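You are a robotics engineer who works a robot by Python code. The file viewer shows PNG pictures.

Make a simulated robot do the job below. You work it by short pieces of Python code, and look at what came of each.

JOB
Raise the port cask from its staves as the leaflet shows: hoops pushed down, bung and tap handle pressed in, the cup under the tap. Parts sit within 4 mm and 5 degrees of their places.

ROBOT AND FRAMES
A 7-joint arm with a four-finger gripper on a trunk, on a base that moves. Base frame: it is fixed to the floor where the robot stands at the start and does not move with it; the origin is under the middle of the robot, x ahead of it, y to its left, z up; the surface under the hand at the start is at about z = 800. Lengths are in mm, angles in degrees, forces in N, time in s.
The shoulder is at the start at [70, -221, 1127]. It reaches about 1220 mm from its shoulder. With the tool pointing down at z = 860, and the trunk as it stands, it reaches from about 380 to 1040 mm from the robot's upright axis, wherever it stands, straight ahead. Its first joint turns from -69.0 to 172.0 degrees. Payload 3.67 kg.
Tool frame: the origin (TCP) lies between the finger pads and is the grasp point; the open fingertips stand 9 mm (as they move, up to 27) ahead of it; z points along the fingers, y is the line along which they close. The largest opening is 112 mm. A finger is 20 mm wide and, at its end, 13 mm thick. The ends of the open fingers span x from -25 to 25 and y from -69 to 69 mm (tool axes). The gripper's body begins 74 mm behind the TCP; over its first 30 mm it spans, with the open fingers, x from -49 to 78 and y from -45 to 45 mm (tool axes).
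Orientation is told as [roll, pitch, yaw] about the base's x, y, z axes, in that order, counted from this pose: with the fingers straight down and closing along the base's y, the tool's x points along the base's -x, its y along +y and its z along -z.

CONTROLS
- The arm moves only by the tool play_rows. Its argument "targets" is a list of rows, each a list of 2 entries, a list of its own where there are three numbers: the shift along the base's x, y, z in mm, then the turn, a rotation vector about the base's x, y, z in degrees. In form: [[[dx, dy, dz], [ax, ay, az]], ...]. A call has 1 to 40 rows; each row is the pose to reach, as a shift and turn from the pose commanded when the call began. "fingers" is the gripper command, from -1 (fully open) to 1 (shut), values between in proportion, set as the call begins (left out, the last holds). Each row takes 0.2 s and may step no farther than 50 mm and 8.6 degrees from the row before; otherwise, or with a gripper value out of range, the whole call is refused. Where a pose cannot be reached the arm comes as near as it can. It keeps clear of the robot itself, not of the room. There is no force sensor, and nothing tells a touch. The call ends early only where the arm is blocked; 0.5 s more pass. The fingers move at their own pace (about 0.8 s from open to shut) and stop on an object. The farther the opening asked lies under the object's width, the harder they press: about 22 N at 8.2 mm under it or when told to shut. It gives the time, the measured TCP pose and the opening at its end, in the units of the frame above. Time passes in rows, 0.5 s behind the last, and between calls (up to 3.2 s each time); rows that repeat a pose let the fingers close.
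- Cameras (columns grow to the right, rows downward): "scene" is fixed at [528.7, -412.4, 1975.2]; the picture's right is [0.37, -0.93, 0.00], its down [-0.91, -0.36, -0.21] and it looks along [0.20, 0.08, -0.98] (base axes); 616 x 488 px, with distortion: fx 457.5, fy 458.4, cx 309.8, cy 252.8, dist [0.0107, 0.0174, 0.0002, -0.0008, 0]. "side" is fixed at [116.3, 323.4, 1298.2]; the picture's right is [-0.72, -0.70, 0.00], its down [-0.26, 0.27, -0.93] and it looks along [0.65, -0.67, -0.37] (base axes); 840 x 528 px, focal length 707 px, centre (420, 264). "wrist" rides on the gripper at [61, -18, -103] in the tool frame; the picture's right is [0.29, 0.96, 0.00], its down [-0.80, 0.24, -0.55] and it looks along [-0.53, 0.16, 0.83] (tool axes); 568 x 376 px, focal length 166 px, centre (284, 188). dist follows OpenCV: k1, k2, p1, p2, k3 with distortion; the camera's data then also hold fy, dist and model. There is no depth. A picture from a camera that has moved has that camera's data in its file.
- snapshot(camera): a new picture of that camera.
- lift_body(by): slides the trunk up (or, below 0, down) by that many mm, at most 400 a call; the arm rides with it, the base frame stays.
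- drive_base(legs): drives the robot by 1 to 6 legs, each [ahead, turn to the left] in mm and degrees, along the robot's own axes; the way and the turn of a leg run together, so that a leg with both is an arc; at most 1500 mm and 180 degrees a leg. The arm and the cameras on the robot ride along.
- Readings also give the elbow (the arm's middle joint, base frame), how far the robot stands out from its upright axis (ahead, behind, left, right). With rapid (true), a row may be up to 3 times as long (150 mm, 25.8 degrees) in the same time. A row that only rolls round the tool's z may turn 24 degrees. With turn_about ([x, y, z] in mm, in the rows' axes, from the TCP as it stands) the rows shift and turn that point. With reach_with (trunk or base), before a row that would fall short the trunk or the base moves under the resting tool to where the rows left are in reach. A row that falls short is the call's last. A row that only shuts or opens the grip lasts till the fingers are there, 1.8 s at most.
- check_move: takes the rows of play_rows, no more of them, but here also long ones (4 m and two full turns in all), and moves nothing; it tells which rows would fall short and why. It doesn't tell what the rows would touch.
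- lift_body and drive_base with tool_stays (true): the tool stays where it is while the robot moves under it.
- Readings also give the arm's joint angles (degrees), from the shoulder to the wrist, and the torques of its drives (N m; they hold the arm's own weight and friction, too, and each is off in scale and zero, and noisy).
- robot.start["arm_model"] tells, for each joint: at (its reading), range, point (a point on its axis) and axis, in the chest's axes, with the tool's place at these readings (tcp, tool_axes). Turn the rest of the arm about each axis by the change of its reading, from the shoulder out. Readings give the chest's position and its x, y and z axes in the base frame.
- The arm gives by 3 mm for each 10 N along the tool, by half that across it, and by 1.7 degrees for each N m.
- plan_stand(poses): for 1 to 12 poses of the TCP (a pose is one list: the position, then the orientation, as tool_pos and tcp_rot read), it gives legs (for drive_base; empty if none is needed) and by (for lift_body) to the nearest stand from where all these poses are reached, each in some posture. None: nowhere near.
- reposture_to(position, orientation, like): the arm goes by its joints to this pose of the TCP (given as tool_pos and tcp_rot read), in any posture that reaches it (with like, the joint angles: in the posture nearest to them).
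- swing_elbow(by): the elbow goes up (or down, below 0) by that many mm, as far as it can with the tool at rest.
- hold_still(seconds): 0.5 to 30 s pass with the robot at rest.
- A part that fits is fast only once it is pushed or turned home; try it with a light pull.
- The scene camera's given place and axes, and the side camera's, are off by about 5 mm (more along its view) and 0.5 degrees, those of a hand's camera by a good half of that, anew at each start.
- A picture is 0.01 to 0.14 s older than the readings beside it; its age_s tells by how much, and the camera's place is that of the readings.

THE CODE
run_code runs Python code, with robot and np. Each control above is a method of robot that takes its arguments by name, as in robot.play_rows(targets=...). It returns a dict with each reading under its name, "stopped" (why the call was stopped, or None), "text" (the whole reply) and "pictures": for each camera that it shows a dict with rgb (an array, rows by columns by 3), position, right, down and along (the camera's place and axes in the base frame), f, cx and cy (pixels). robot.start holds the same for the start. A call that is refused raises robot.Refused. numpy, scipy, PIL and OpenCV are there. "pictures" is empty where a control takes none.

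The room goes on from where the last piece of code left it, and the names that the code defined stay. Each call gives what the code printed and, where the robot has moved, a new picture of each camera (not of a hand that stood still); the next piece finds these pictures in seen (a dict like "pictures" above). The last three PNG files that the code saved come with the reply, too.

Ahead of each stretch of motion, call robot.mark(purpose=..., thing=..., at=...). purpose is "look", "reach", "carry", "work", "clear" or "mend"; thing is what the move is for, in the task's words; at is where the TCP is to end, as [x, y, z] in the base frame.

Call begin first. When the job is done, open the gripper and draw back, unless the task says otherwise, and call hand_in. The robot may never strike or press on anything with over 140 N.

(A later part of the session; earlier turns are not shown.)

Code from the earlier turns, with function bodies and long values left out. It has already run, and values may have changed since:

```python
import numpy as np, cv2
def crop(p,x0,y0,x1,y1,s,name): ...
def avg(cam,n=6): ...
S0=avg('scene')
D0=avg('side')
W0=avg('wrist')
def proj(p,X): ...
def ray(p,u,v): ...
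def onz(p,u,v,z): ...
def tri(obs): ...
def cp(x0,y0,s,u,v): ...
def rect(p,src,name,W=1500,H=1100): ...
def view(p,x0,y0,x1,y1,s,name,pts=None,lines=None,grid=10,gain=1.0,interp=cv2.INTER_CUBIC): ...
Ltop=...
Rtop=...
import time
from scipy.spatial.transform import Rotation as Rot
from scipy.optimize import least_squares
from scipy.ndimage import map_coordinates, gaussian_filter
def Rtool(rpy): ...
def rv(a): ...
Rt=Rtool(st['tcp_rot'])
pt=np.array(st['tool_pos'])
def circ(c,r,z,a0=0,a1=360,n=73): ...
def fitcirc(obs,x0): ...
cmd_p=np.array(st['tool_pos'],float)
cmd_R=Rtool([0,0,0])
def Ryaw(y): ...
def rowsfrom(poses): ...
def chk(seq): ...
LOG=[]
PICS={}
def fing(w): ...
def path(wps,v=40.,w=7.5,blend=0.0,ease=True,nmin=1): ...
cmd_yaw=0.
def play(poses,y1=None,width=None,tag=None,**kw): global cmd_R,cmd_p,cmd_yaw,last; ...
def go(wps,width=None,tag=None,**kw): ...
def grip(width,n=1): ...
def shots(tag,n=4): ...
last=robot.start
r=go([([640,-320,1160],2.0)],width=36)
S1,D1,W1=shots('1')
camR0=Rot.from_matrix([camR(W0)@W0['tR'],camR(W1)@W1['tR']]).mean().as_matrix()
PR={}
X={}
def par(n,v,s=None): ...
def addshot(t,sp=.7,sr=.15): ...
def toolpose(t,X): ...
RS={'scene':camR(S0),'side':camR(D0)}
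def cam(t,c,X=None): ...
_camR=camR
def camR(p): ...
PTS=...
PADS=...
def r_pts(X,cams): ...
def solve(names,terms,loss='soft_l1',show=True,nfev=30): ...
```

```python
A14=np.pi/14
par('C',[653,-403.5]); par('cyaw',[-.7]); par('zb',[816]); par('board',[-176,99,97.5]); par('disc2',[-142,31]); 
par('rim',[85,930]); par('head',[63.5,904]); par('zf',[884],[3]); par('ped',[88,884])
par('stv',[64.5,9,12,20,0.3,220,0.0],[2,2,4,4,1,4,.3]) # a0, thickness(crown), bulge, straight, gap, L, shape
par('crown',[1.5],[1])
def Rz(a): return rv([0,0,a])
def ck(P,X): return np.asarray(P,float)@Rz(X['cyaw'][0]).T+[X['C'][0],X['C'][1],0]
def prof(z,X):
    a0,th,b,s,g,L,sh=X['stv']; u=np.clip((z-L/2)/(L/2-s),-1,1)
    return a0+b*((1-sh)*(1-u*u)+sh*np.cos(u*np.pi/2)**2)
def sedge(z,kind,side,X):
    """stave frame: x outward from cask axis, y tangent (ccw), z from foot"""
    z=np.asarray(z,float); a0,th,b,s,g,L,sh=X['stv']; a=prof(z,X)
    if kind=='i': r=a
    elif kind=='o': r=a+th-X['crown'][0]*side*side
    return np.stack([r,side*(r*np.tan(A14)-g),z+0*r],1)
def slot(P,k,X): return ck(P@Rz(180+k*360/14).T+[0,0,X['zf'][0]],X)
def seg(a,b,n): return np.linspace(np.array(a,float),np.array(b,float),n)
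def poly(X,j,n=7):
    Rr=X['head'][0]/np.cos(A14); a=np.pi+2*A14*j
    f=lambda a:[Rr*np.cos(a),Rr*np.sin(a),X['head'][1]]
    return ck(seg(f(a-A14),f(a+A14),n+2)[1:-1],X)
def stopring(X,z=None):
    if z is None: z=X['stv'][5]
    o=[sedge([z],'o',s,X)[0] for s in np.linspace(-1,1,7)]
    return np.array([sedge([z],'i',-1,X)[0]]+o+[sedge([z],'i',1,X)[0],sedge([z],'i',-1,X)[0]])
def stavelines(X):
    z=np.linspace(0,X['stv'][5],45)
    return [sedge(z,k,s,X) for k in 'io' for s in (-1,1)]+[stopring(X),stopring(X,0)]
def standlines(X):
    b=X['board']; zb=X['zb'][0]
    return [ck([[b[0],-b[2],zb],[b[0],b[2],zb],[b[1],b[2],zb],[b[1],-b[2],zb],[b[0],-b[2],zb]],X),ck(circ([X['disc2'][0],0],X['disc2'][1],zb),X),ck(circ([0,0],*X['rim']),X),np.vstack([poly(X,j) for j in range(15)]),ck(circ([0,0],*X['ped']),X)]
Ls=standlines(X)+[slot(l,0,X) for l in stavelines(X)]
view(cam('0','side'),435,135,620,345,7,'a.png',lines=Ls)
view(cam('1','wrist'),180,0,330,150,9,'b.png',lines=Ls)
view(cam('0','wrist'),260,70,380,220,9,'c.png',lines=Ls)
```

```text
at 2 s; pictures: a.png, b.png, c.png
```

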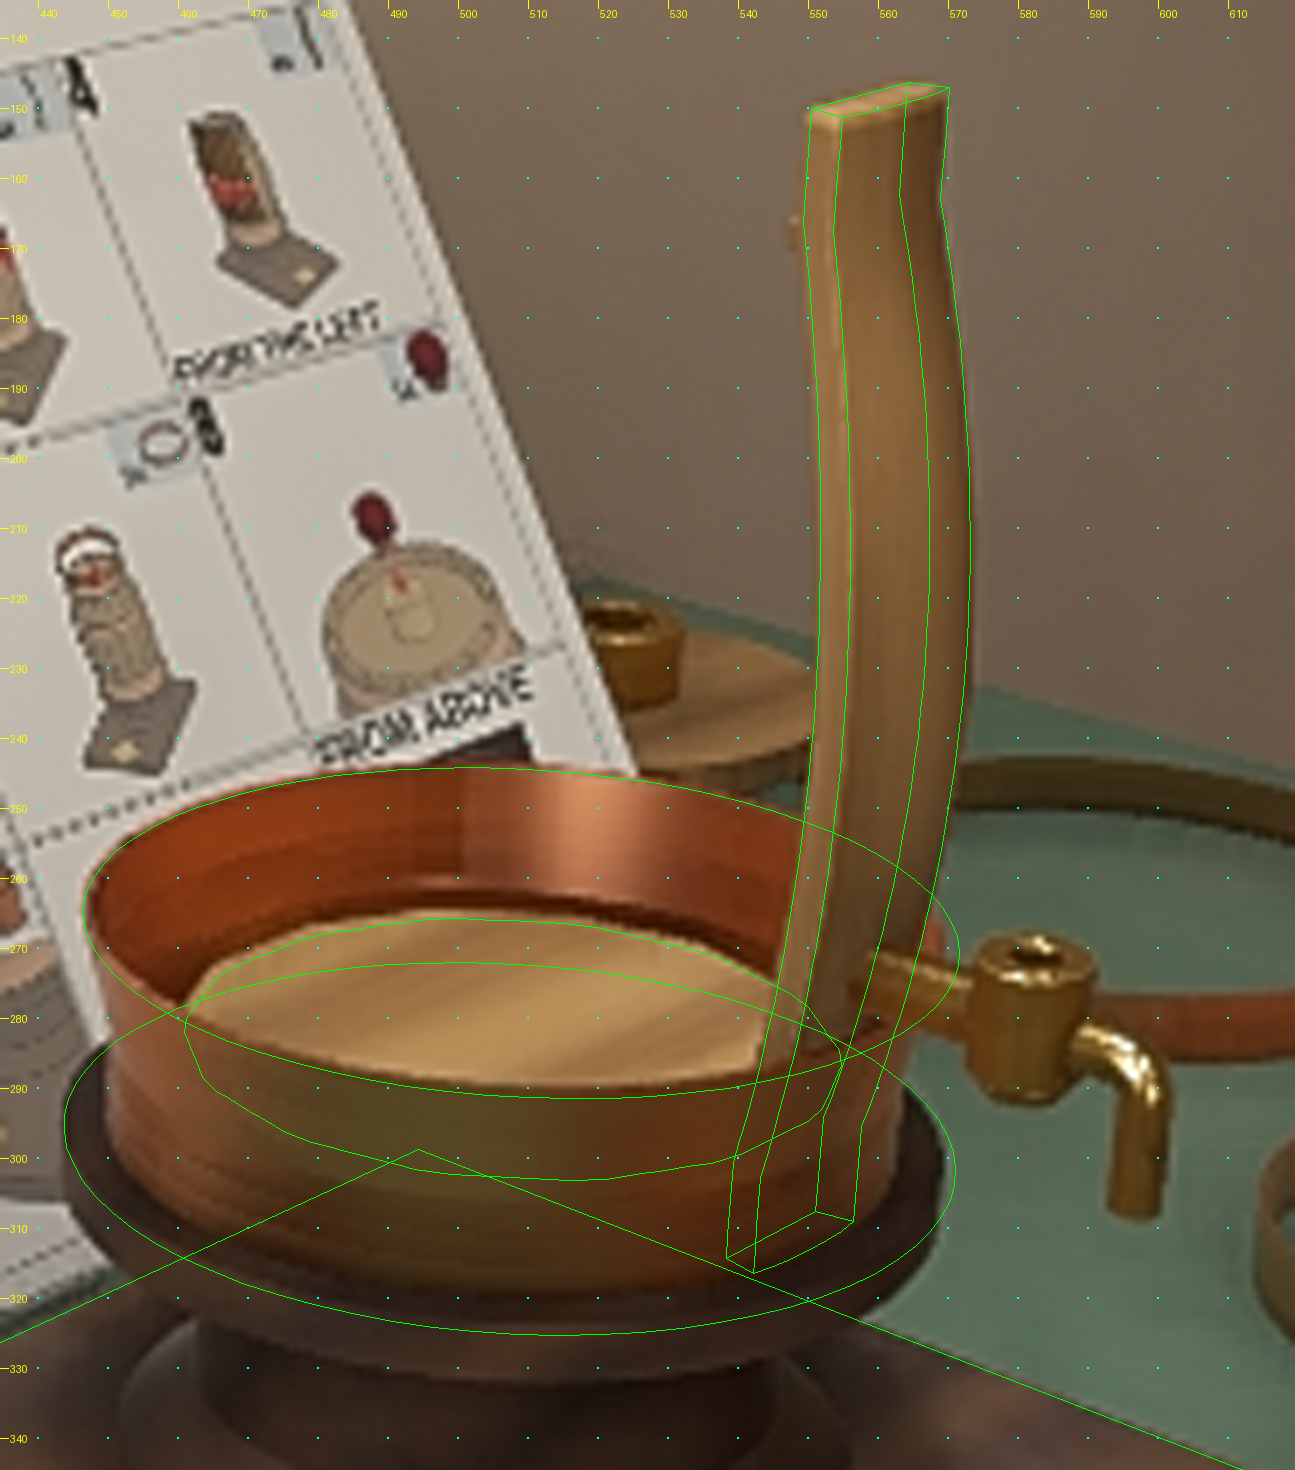

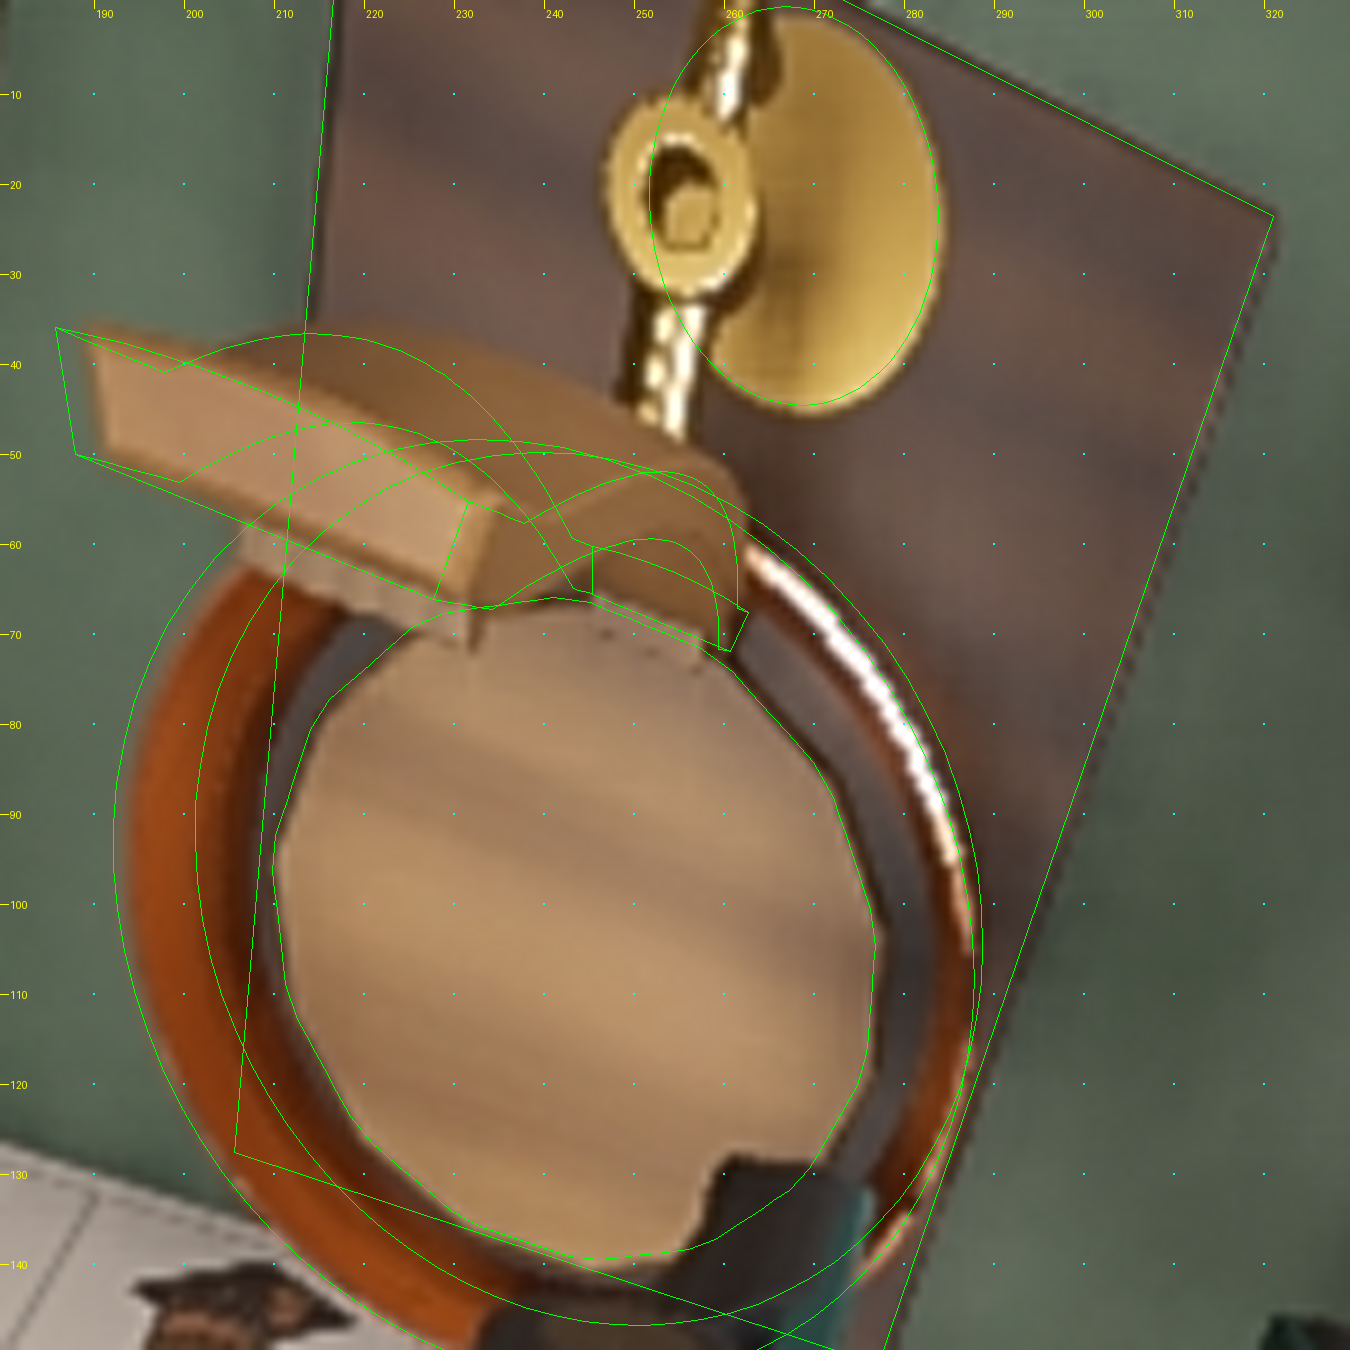

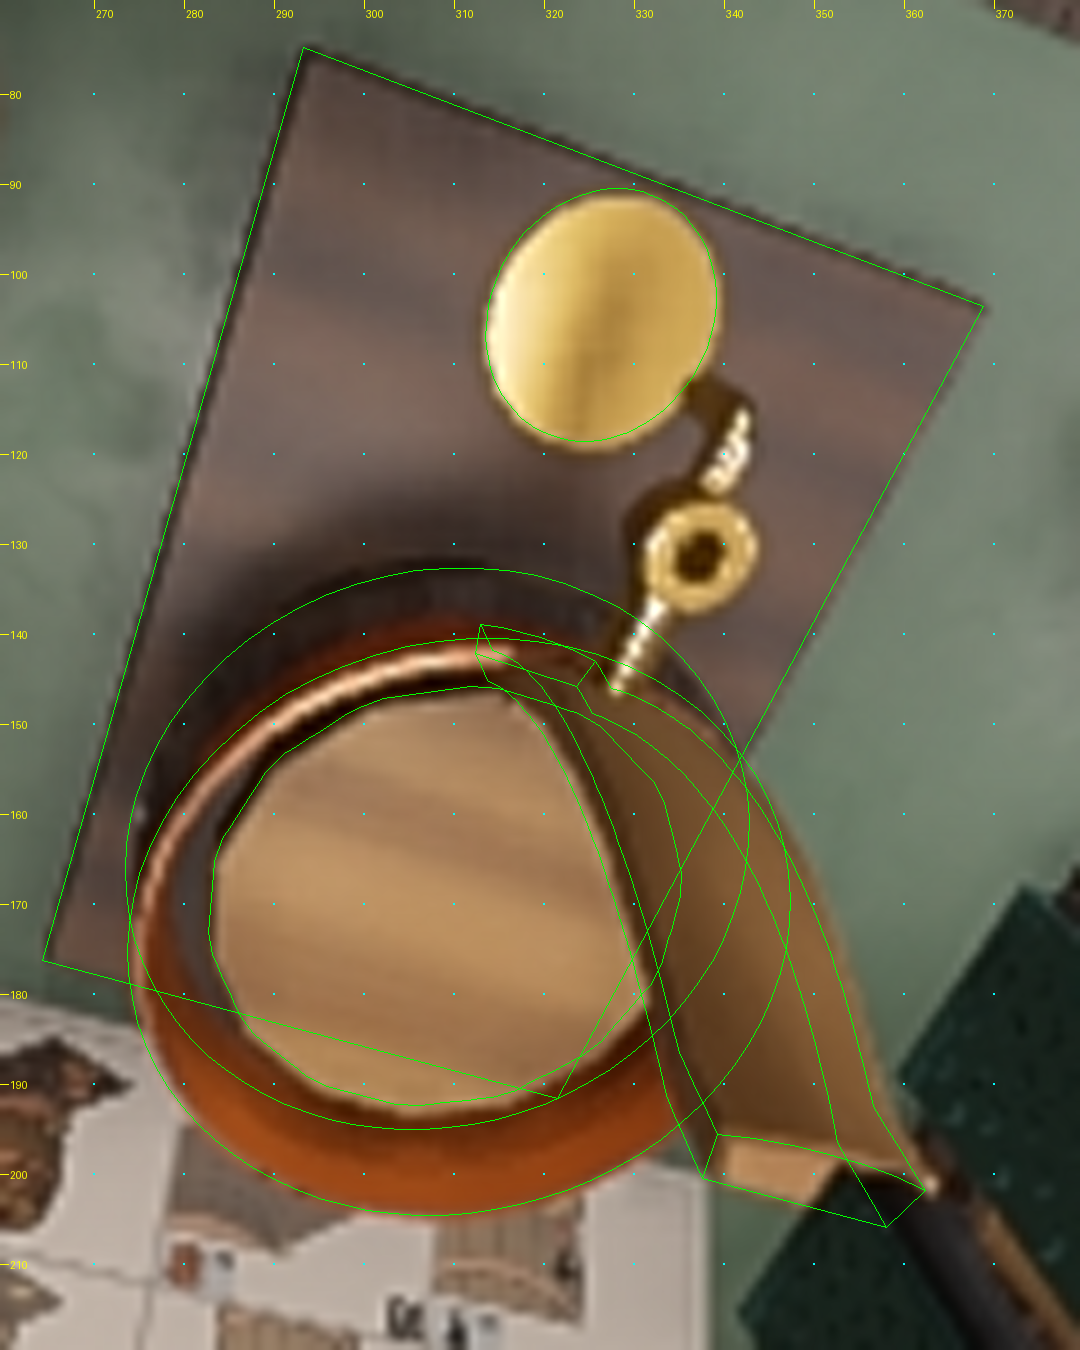

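```python
def findedges(p,P,rng=2.0,thr=10):
    q=proj(p,P); d=np.gradient(q,axis=0); d/=np.linalg.norm(d,axis=1,keepdims=True)+1e-9
    nrm=np.stack([-d[:,1],d[:,0]],1); s=np.arange(-rng-.75,rng+.76,.125)
    im=p['rgb'].astype(np.float32); H,W=im.shape[:2]
    pr=0
    for a in (-.7,0,.7):
        uv=q[:,None,:]+s[None,:,None]*nrm[:,None,:]+a*d[:,None,:]
        pr=pr+np.stack([map_coordinates(im[:,:,ch],[uv[...,1],uv[...,0]],order=1,mode='nearest') for ch in range(3)],-1)/3
    g=np.linalg.norm(pr[:,12:]-pr[:,:-12],axis=-1); ss=s[6:-6]
    g=gaussian_filter(g,(0,1.5),mode='nearest')
    i=np.argmax(g*np.exp(-.5*(ss/(1.5*rng))**2),1); gm=g[np.arange(len(g)),i]
    ok=(gm>thr)&(i>0)&(i<len(ss)-1)&(q[:,0]>2)&(q[:,0]<W-3)&(q[:,1]>2)&(q[:,1]<H-3)
    return q+ss[i][:,None]*nrm,nrm,ok
class E:
    def __init__(s,t,c,fn,sig=.35,thr=10): s.t,s.c,s.fn,s.sig,s.thr=t,c,fn,sig,thr
    def find(s,rng): s.q,s.n,s.ok=findedges(cam(s.t,s.c),s.fn(X),rng,s.thr)
    def __call__(s,Y,cams): return (((proj(cams(s.t,s.c),s.fn(Y))-s.q)*s.n).sum(1)/s.sig)[s.ok]
def cc(name,a0,a1,n): return lambda X: ck(circ([0,0],*X[name],a0,a1,n),X)
def dd(a0,a1,n): return lambda X: ck(circ([X['disc2'][0],0],X['disc2'][1],X['zb'][0],a0,a1,n),X)
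def pp(j): return lambda X: poly(X,j,3)
def se(kind,side,z0,z1,n,k=0): return lambda X: slot(sedge(np.linspace(z0,z1,n),kind,side,X),k,X)
def te(kind,k=0):
    def f(X):
        L=X['stv'][5]
        if kind=='o': P=np.array([sedge([L],'o',s,X)[0] for s in np.linspace(-.7,.7,5)])
        elif kind=='i': P=np.array([sedge([L],'i',s,X)[0] for s in np.linspace(-.7,.7,5)])
        else: P=seg(sedge([L],'i',kind,X)[0],sedge([L],'o',kind,X)[0],5)[1:-1]
        return slot(P,k,X)
    return f
ED=[E('0','side',dd(0,345,24)),E('1','scene',dd(40,320,16)),E('0','wrist',dd(100,400,16)),E('1','wrist',dd(0,170,12)),
 E('0','side',cc('rim',-70,50,16)),E('0','side',cc('rim',80,150,10)),E('0','scene',cc('rim',-130,160,30),.5),E('0','wrist',cc('rim',-60,30,10)),E('1','wrist',cc('rim',-130,-30,14)),
 E('0','side',se('i',-1,60,185,14)),E('0','side',se('o',1,70,215,16)),E('0','wrist',se('i',1,40,210,12)),E('0','wrist',se('o',-1,90,215,12)),
 E('1','wrist',te('i'),thr=6),E('1','wrist',te(1)),E('1','wrist',te(-1),thr=6),E('1','wrist',te('o'),thr=6),E('0','side',te('i')),E('0','scene',te('o')),
 E('1','wrist',se('o',-1,120,215,10),.6,5),E('1','wrist',se('i',-1,150,215,8),.6,5),E('0','wrist',se('o',1,60,210,10),.6,5),
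 E('0','side',cc('ped',-165,-140,4)),E('0','side',cc('ped',20,45,4))]
ED+=[E('0','scene',pp(j)) for j in range(1,14)]+[E('0','wrist',pp(j)) for j in range(1,9)]+[E('1','wrist',pp(j)) for j in (1,2,3,4,5,6,10,11,12,13)]+[E('0','side',pp(j)) for j in (3,4,5,6,7)]
names=['scene','side','wrist','T0','T1']+list(PTS)+['tip','padx','C','cyaw','zb','disc2','rim','head','stv','crown']
ED=ED[:22]+ED[24:]
X['C']=np.array([653.3,-402.8]);X['rim']=np.array([83.5,931])
t0=time.time()
for rng in (2.5,1.5,1.2):
    for e in ED: e.find(rng)
    s=solve(names,[r_pts]+ED,show=False,nfev=5)
print(time.time()-t0)
def pr(*ns):
    for n in ns: print(n,X[n])
pr('scene','side','wrist','T0','T1','tip','padx','C','cyaw','zb','disc2','rim','head','stv','crown','tap','disc','ttop','R1')
Ls=standlines(X)[:4]+[slot(l,0,X) for l in stavelines(X)]
view(cam('0','side'),435,135,620,345,7,'a.png',lines=Ls)
view(cam('1','wrist'),180,0,330,150,9,'b.png',lines=Ls)
view(cam('0','scene'),280,250,380,380,10,'c.png',lines=Ls)
```

```text
10.93690800666809
scene [ 1.12 -0.3  -0.64  0.02  0.46 -0.17]
side [-5.38  1.56  4.8   0.45  0.26  0.31]
wrist [-1.79 -5.62  2.74 -0.01 -0.1  -0.05]
T0 [ 0.21  0.59 -0.14 -0.04  0.04 -0.04]
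T1 [-0.05 -0.3  -0.04  0.13 -0.   -0.01]
tip [ 8.91 26.46]
padx [24.69  5.28]
C [ 653.38 -401.19]
cyaw [-0.6]
zb [816.56]
disc2 [-142.69   31.08]
rim [ 82.4  930.56]
head [ 63.28 904.38]
stv [ 64.97   9.08  13.67  19.34   0.59 219.58   0.14]
crown [0.57]
tap [ 535.84 -399.88  956.88]
disc [ 510.1  -399.82  815.98]
ttop [ 583.01 -400.14 1103.6 ]
R1 [ 686.46 -133.26 1030.19]
at 2 s; pictures: a.png, b.png, c.png
```

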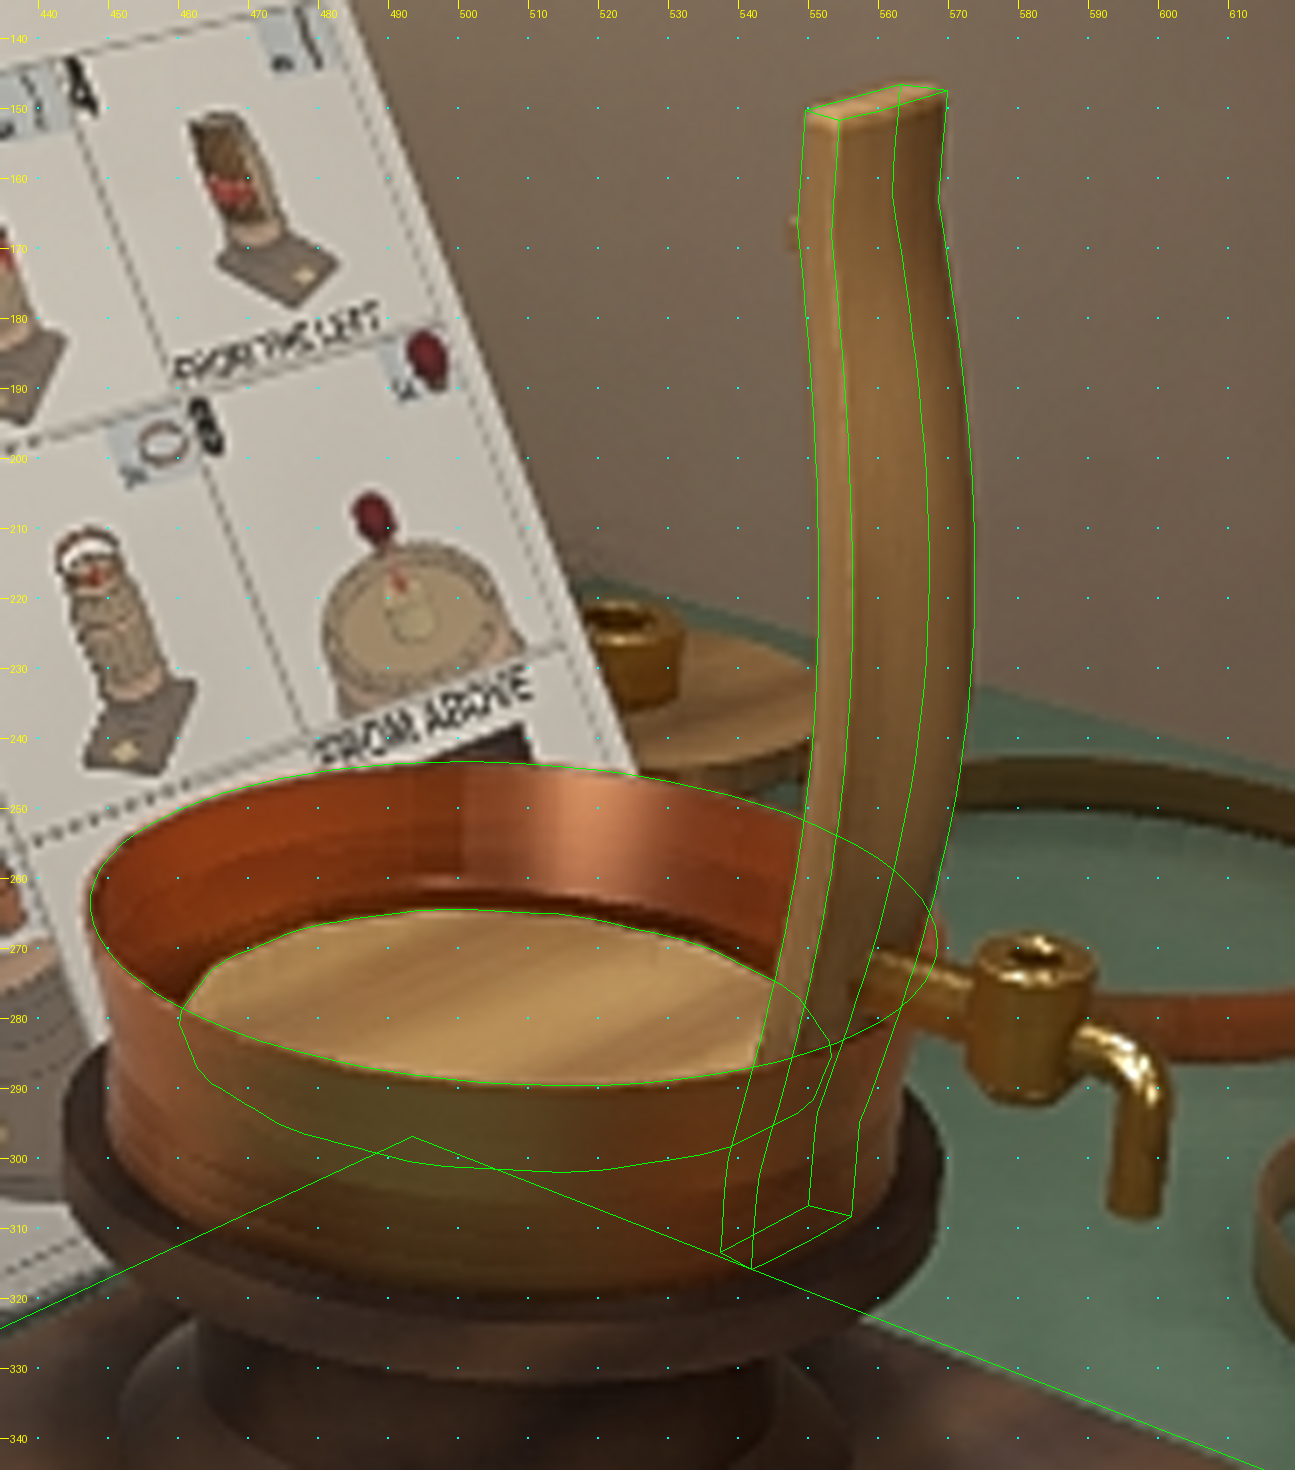

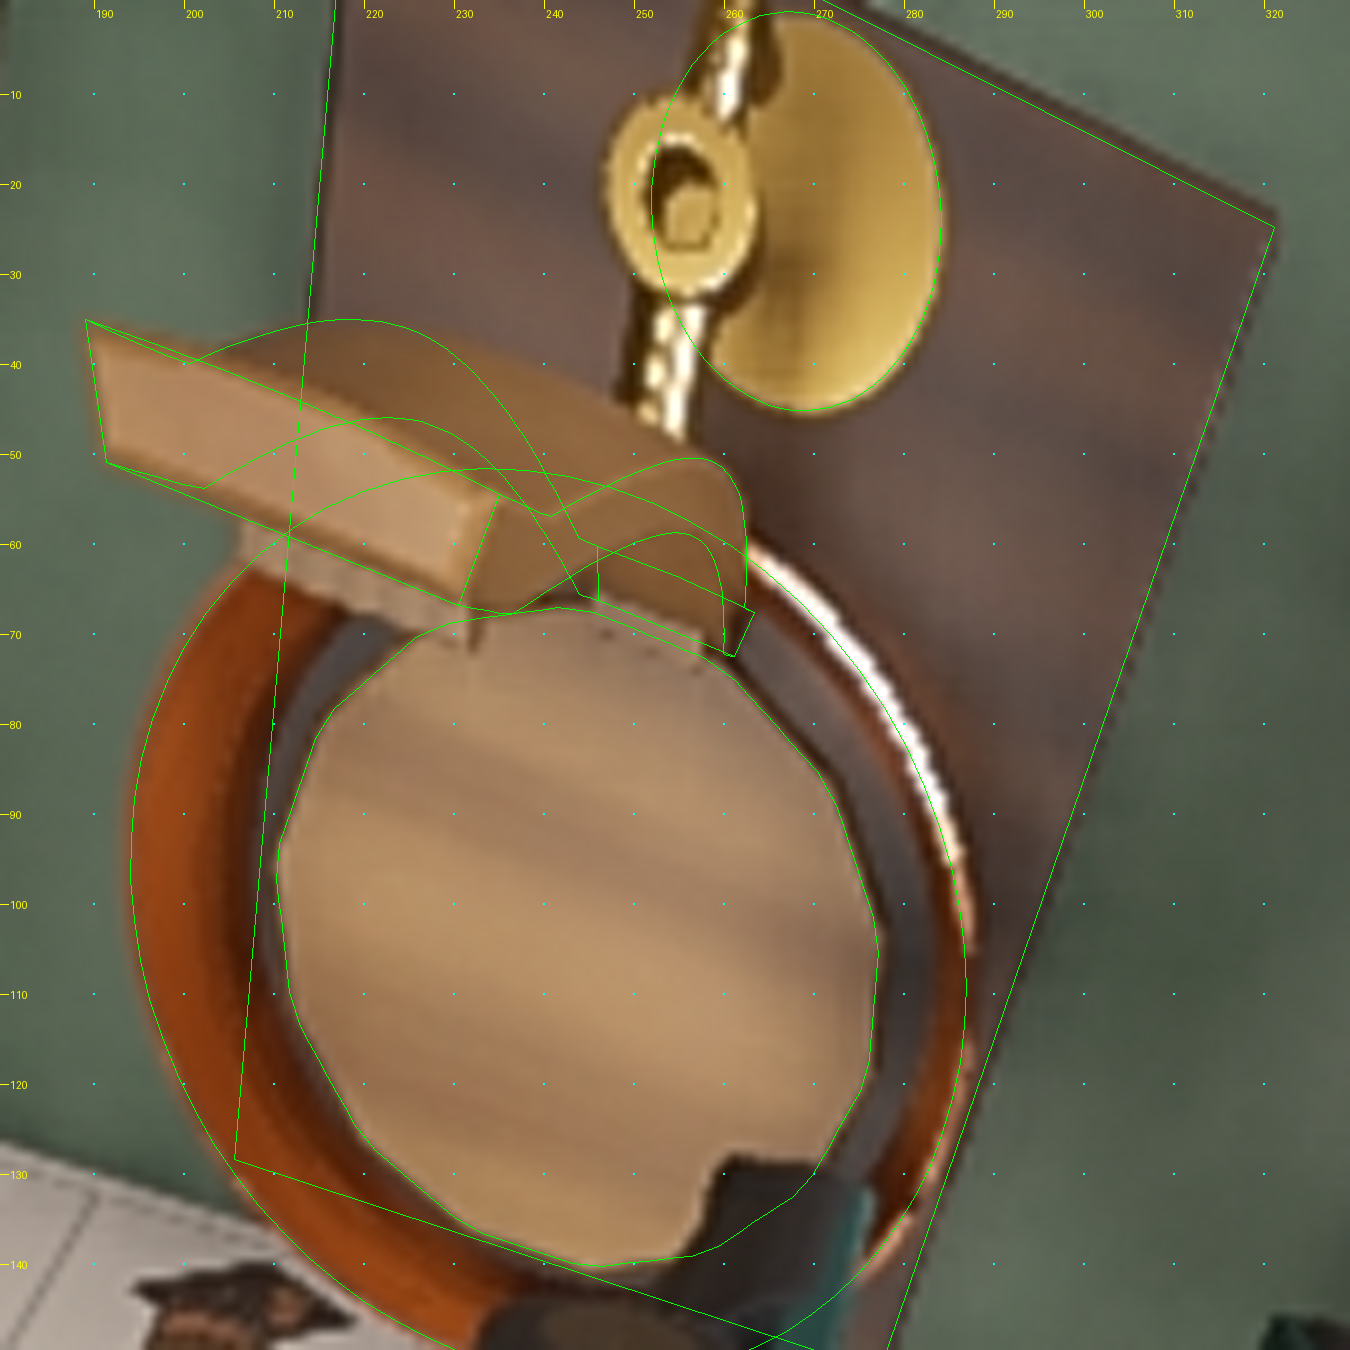

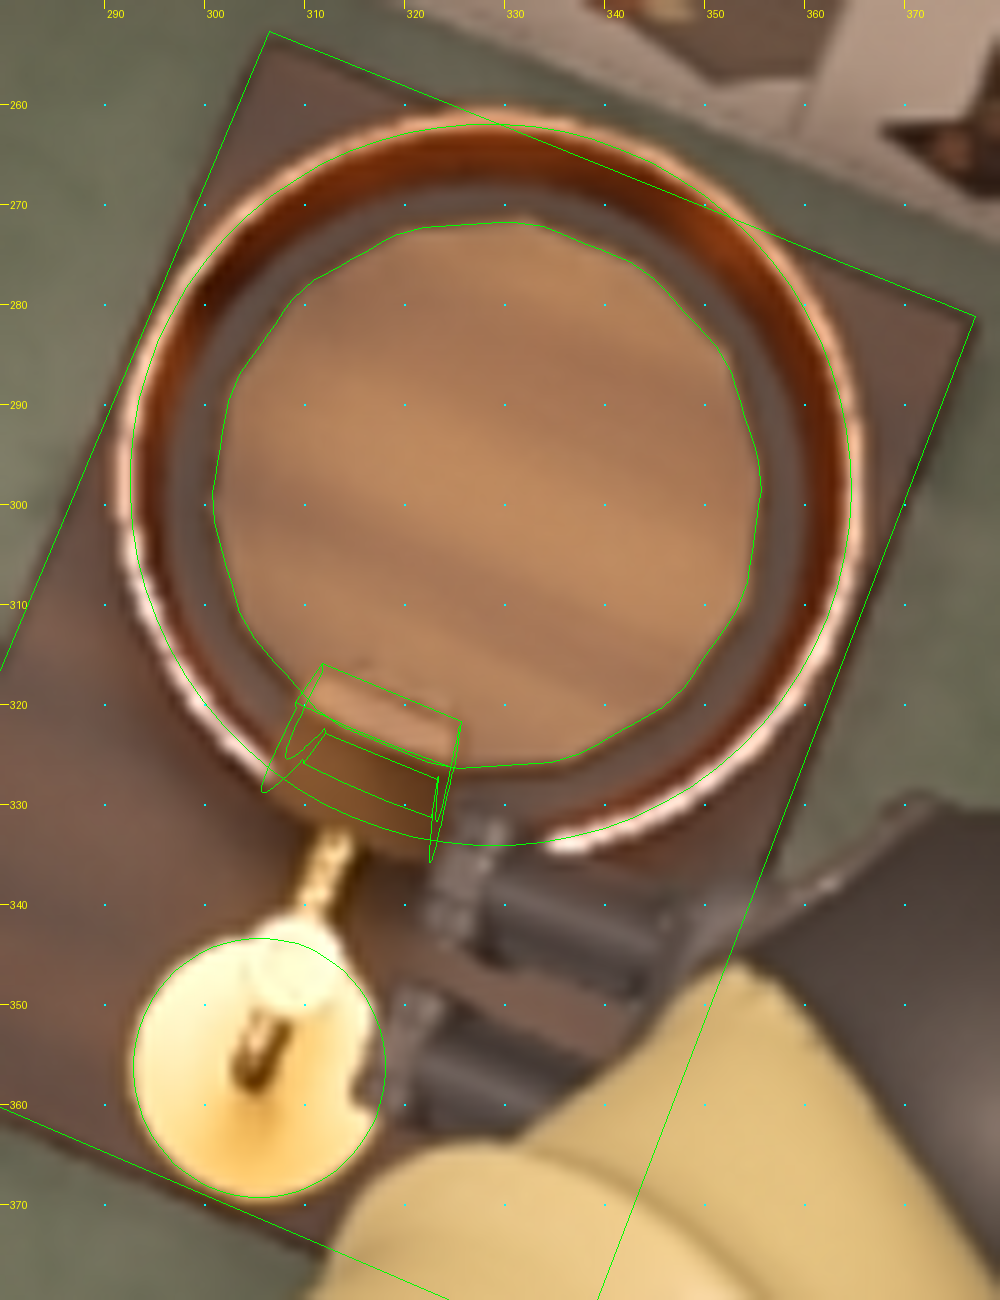

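```python
def spose(q):
    # q: top centre xyz, yaw of outward normal, lean (top outward +), roll (top toward +t)
    return q[:3], Rz(q[3])@rv([0,q[4],0])@rv([-q[5],0,0])
def sworld(P,q,X):
    p,R=spose(q); o=np.array([X['stv'][0]+X['stv'][1]/2,0,X['stv'][5]])
    return (np.asarray(P)-o)@R.T+p
def fe(name,kind,side,z0,z1,n): return lambda X: sworld(sedge(np.linspace(z0,z1,n),kind,side,X),X[name],X)
def ft(name,kind,z=None):
    def f(X):
        L=X['stv'][5] if z is None else z
        if kind in('o','i'): P=np.array([sedge([L],kind,s,X)[0] for s in np.linspace(-.7,.7,5)])
        else: P=seg(sedge([L],'i',kind,X)[0],sedge([L],'o',kind,X)[0],5)[1:-1]
        return sworld(P,X[name],X)
    return f
RK=['R1']+['Rt%d'%i for i in range(1,6)]+['Lt%d'%i for i in range(7)]
for n in RK: print(n,X[n])
par('s0',[*X['R1'],93.6,1.5,0],[3,3,3,3,3,2])
par('s6',[*X['Lt0'],93.6,1.5,0],[3,3,3,3,3,2])
Ls=[sworld(l,X[n],X) for l in stavelines(X) for n in ('s0','s6')]
view(cam('0','side'),260,225,420,500,5,'a.png',lines=Ls,gain=1.3)
view(cam('1','wrist'),320,105,480,225,9,'b.png',lines=Ls,gain=1.3)
view(cam('0','scene'),152,215,255,290,12,'c.png',lines=Ls,gain=1.3)
```

```text
R1 [ 686.46 -133.26 1030.19]
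Rt1 [ 740.35 -129.36 1030.51]
Rt2 [ 793.74 -125.66 1030.02]
Rt3 [ 847.71 -122.58 1029.82]
Rt4 [ 901.14 -118.67 1029.53]
Rt5 [ 955.06 -115.33 1029.35]
Lt0 [ 625.53  -27.19 1030.91]
Lt1 [ 679.29  -23.35 1030.73]
Lt2 [ 732.84  -20.05 1030.47]
Lt3 [ 786.3   -16.45 1030.3 ]
Lt4 [ 839.96  -13.05 1029.93]
Lt5 [ 893.8    -9.77 1029.74]
Lt6 [ 948.29   -6.22 1029.26]
at 2 s; pictures: a.png, b.png, c.png
```

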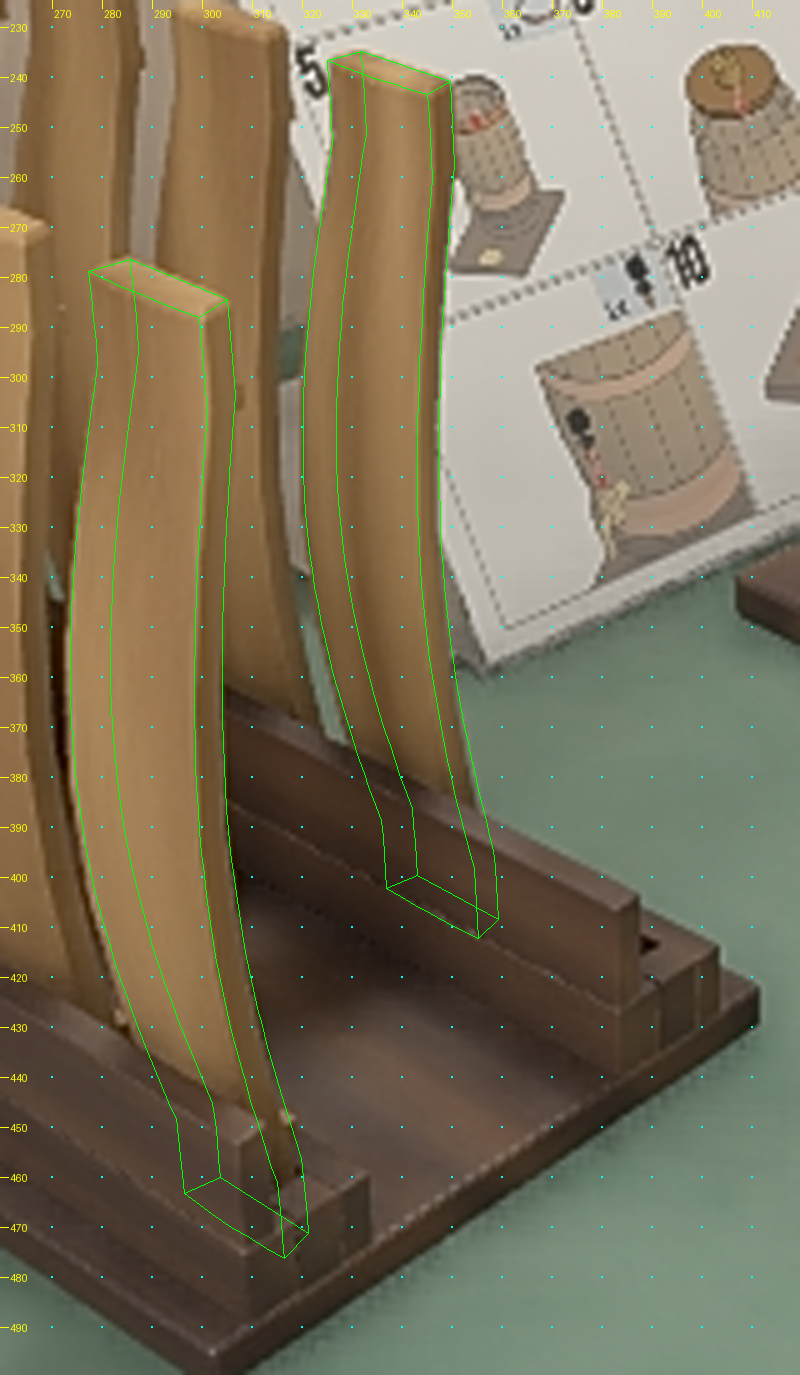

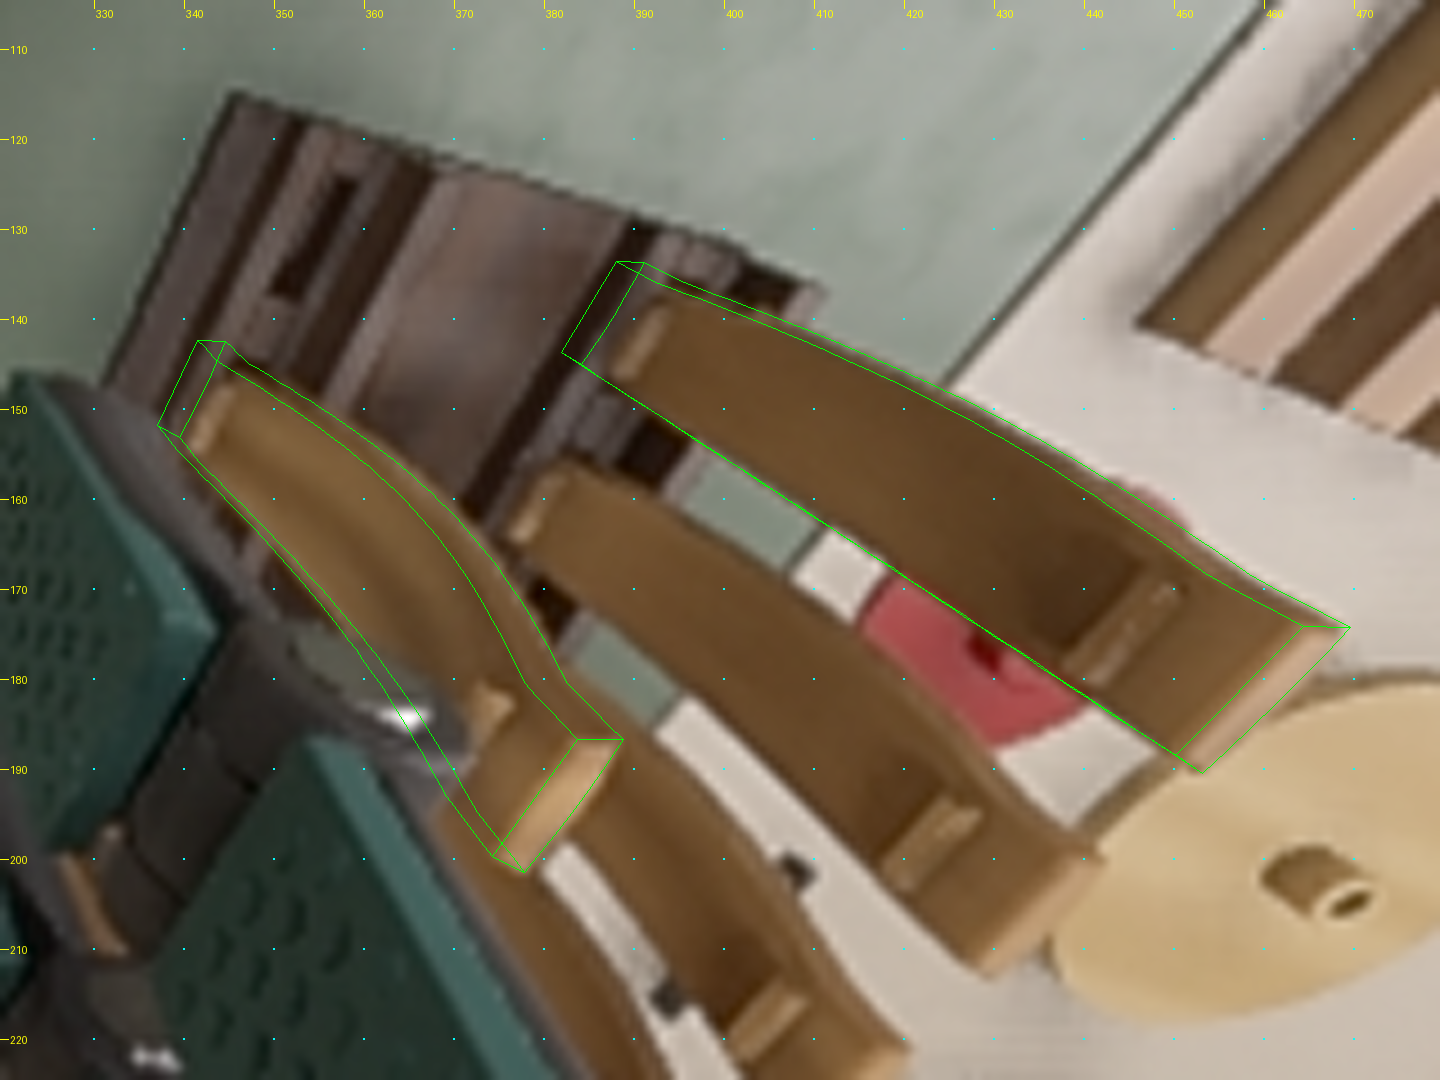

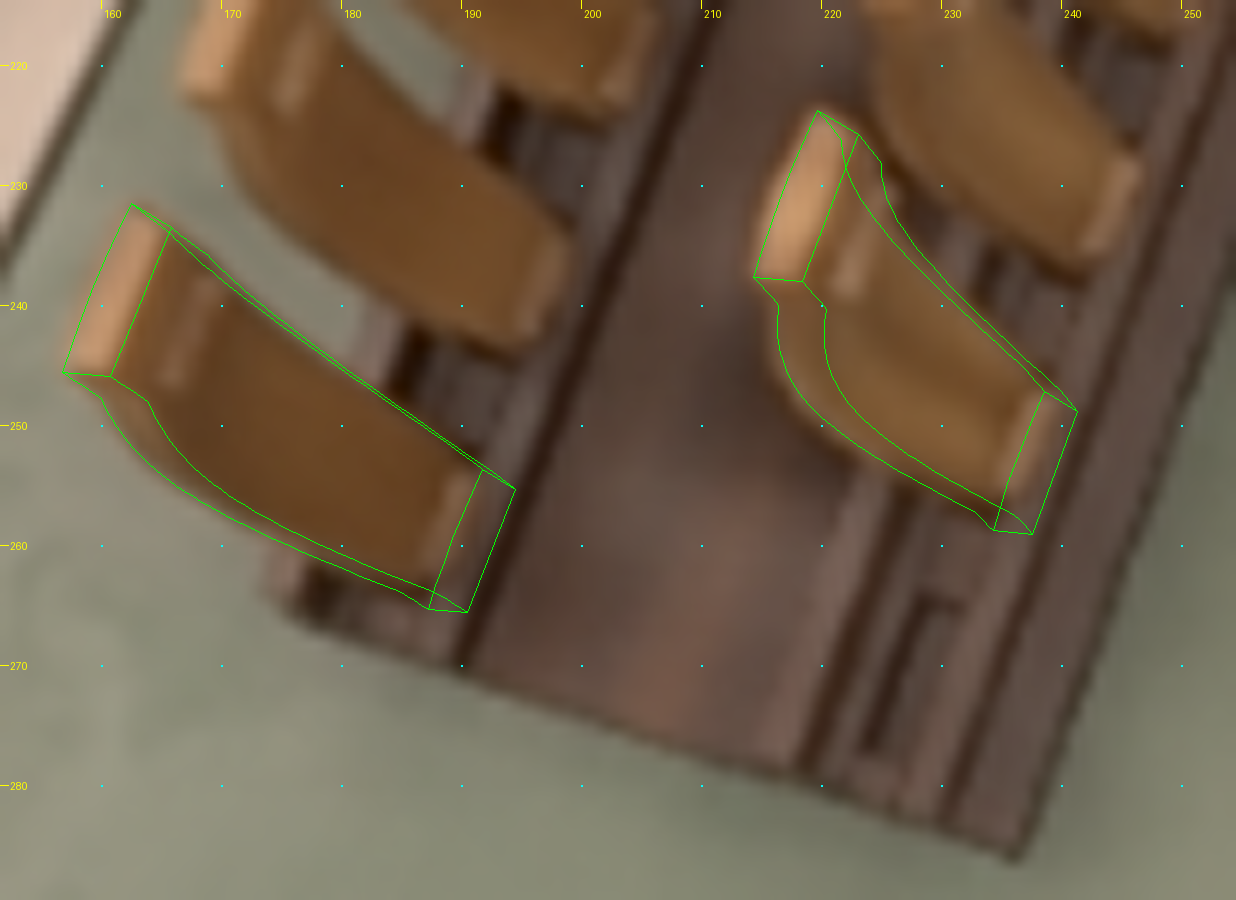

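```python
E0=[E('0','side',fe('s0','i',1,60,185,12)),E('0','side',fe('s0','o',-1,60,215,14),thr=6),E('0','side',ft('s0','i')),E('0','side',ft('s0',-1)),E('0','scene',ft('s0','o')),E('0','scene',fe('s0','o',1,50,160,8),.6),E('1','wrist',fe('s0','o',1,50,190,10)),E('1','wrist',ft('s0','o')),E('1','wrist',ft('s0','i')),E('1','wrist',ft('s0',-1))]
for rng in (1.5,1.2):
    for e in E0: e.find(rng)
    s=solve(['s0'],E0)
OFFX=12.5; DEPTH=16.; TIP=24.6
def tool_for(q,offx=OFFX,depth=DEPTH):
    """tool pose (pos,(yaw,R)) that holds a stave with pose q"""
    p,R=spose(q)
    Rt=np.stack([R[:,1],R[:,0],-R[:,2]],1)
    return p+offx*R[:,1]+(TIP-depth)*R[:,2], (q[3]-90,Rt)
q=X['s0'].copy(); q[3]=93.8; q[5]=0
gp,go_=tool_for(q); print(gp)
robot.mark(purpose='reach',thing='first stave',at=list(map(float,gp)))
r=go([(gp+[-8,-40,65],go_),(gp+[0,0,35],go_),(gp,go_)],blend=.6,v=38)
print(r['text'])
S2,D2,W2=shots('2'); addshot('2')
Ls=[sworld(l,X['s0'],X) for l in stavelines(X)]
view(cam('2','side'),290,120,420,280,8,'a.png',lines=Ls,gain=1.3)
view(cam('2','wrist'),230,90,370,250,8,'b.png',lines=Ls,gain=1.3)
```

```text
rms 0.6850422736945279 76
s0 [ 686.32 -132.92 1030.86   94.53    0.84   -0.3 ] +- [0.24 0.16 0.14 0.43 0.12 0.16]
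rms 0.5362995564899292 75
s0 [ 686.33 -132.87 1030.91   94.51    0.77   -0.37] +- [0.23 0.15 0.14 0.43 0.12 0.15]
[ 673.85 -133.59 1039.51]
t=4.2 cmd [ 673.8 -133.6 1039.5] err [-0.2 -0.9 -0. ] rot err [ 0.26  0.12 -0.1 ] w 35.8 j [155.9, -12.2, 1.0, 111.4, 14.4, -44.9, -8.0]
time: 4.2
tool_pos: [673.6, -134.5, 1039.5]
tcp_rot: [-0.5, 0.1, 3.7]
width: 35.8
joint angles: [155.9, -12.2, 1.0, 111.4, 14.4, -44.9, -8.0]
joint torques: [36.51, 7.66, -4.57, -14.3, -0.08, 0.13, -0.15]
elbow: [309.9, -112.4, 1576.8]
joints allow a turn about the tool's z of: [10.0, -230.0]
trunk travel left (down, up): [-575.0, 265.0]
robot x, y, heading: [-4.0, -1.4, -0.0]
stands out: [732.0, 280.0, 300.0, 301.0]
chest position: [0.3, 1.1, 1128.1]
chest axes: [[1.0, 0.0, -0.0001], [0.0, 1.0, 0.0], [0.0001, 0.0, 1.0]]
at 4 s; pictures: scene, wrist, side, a.png, b.png
```

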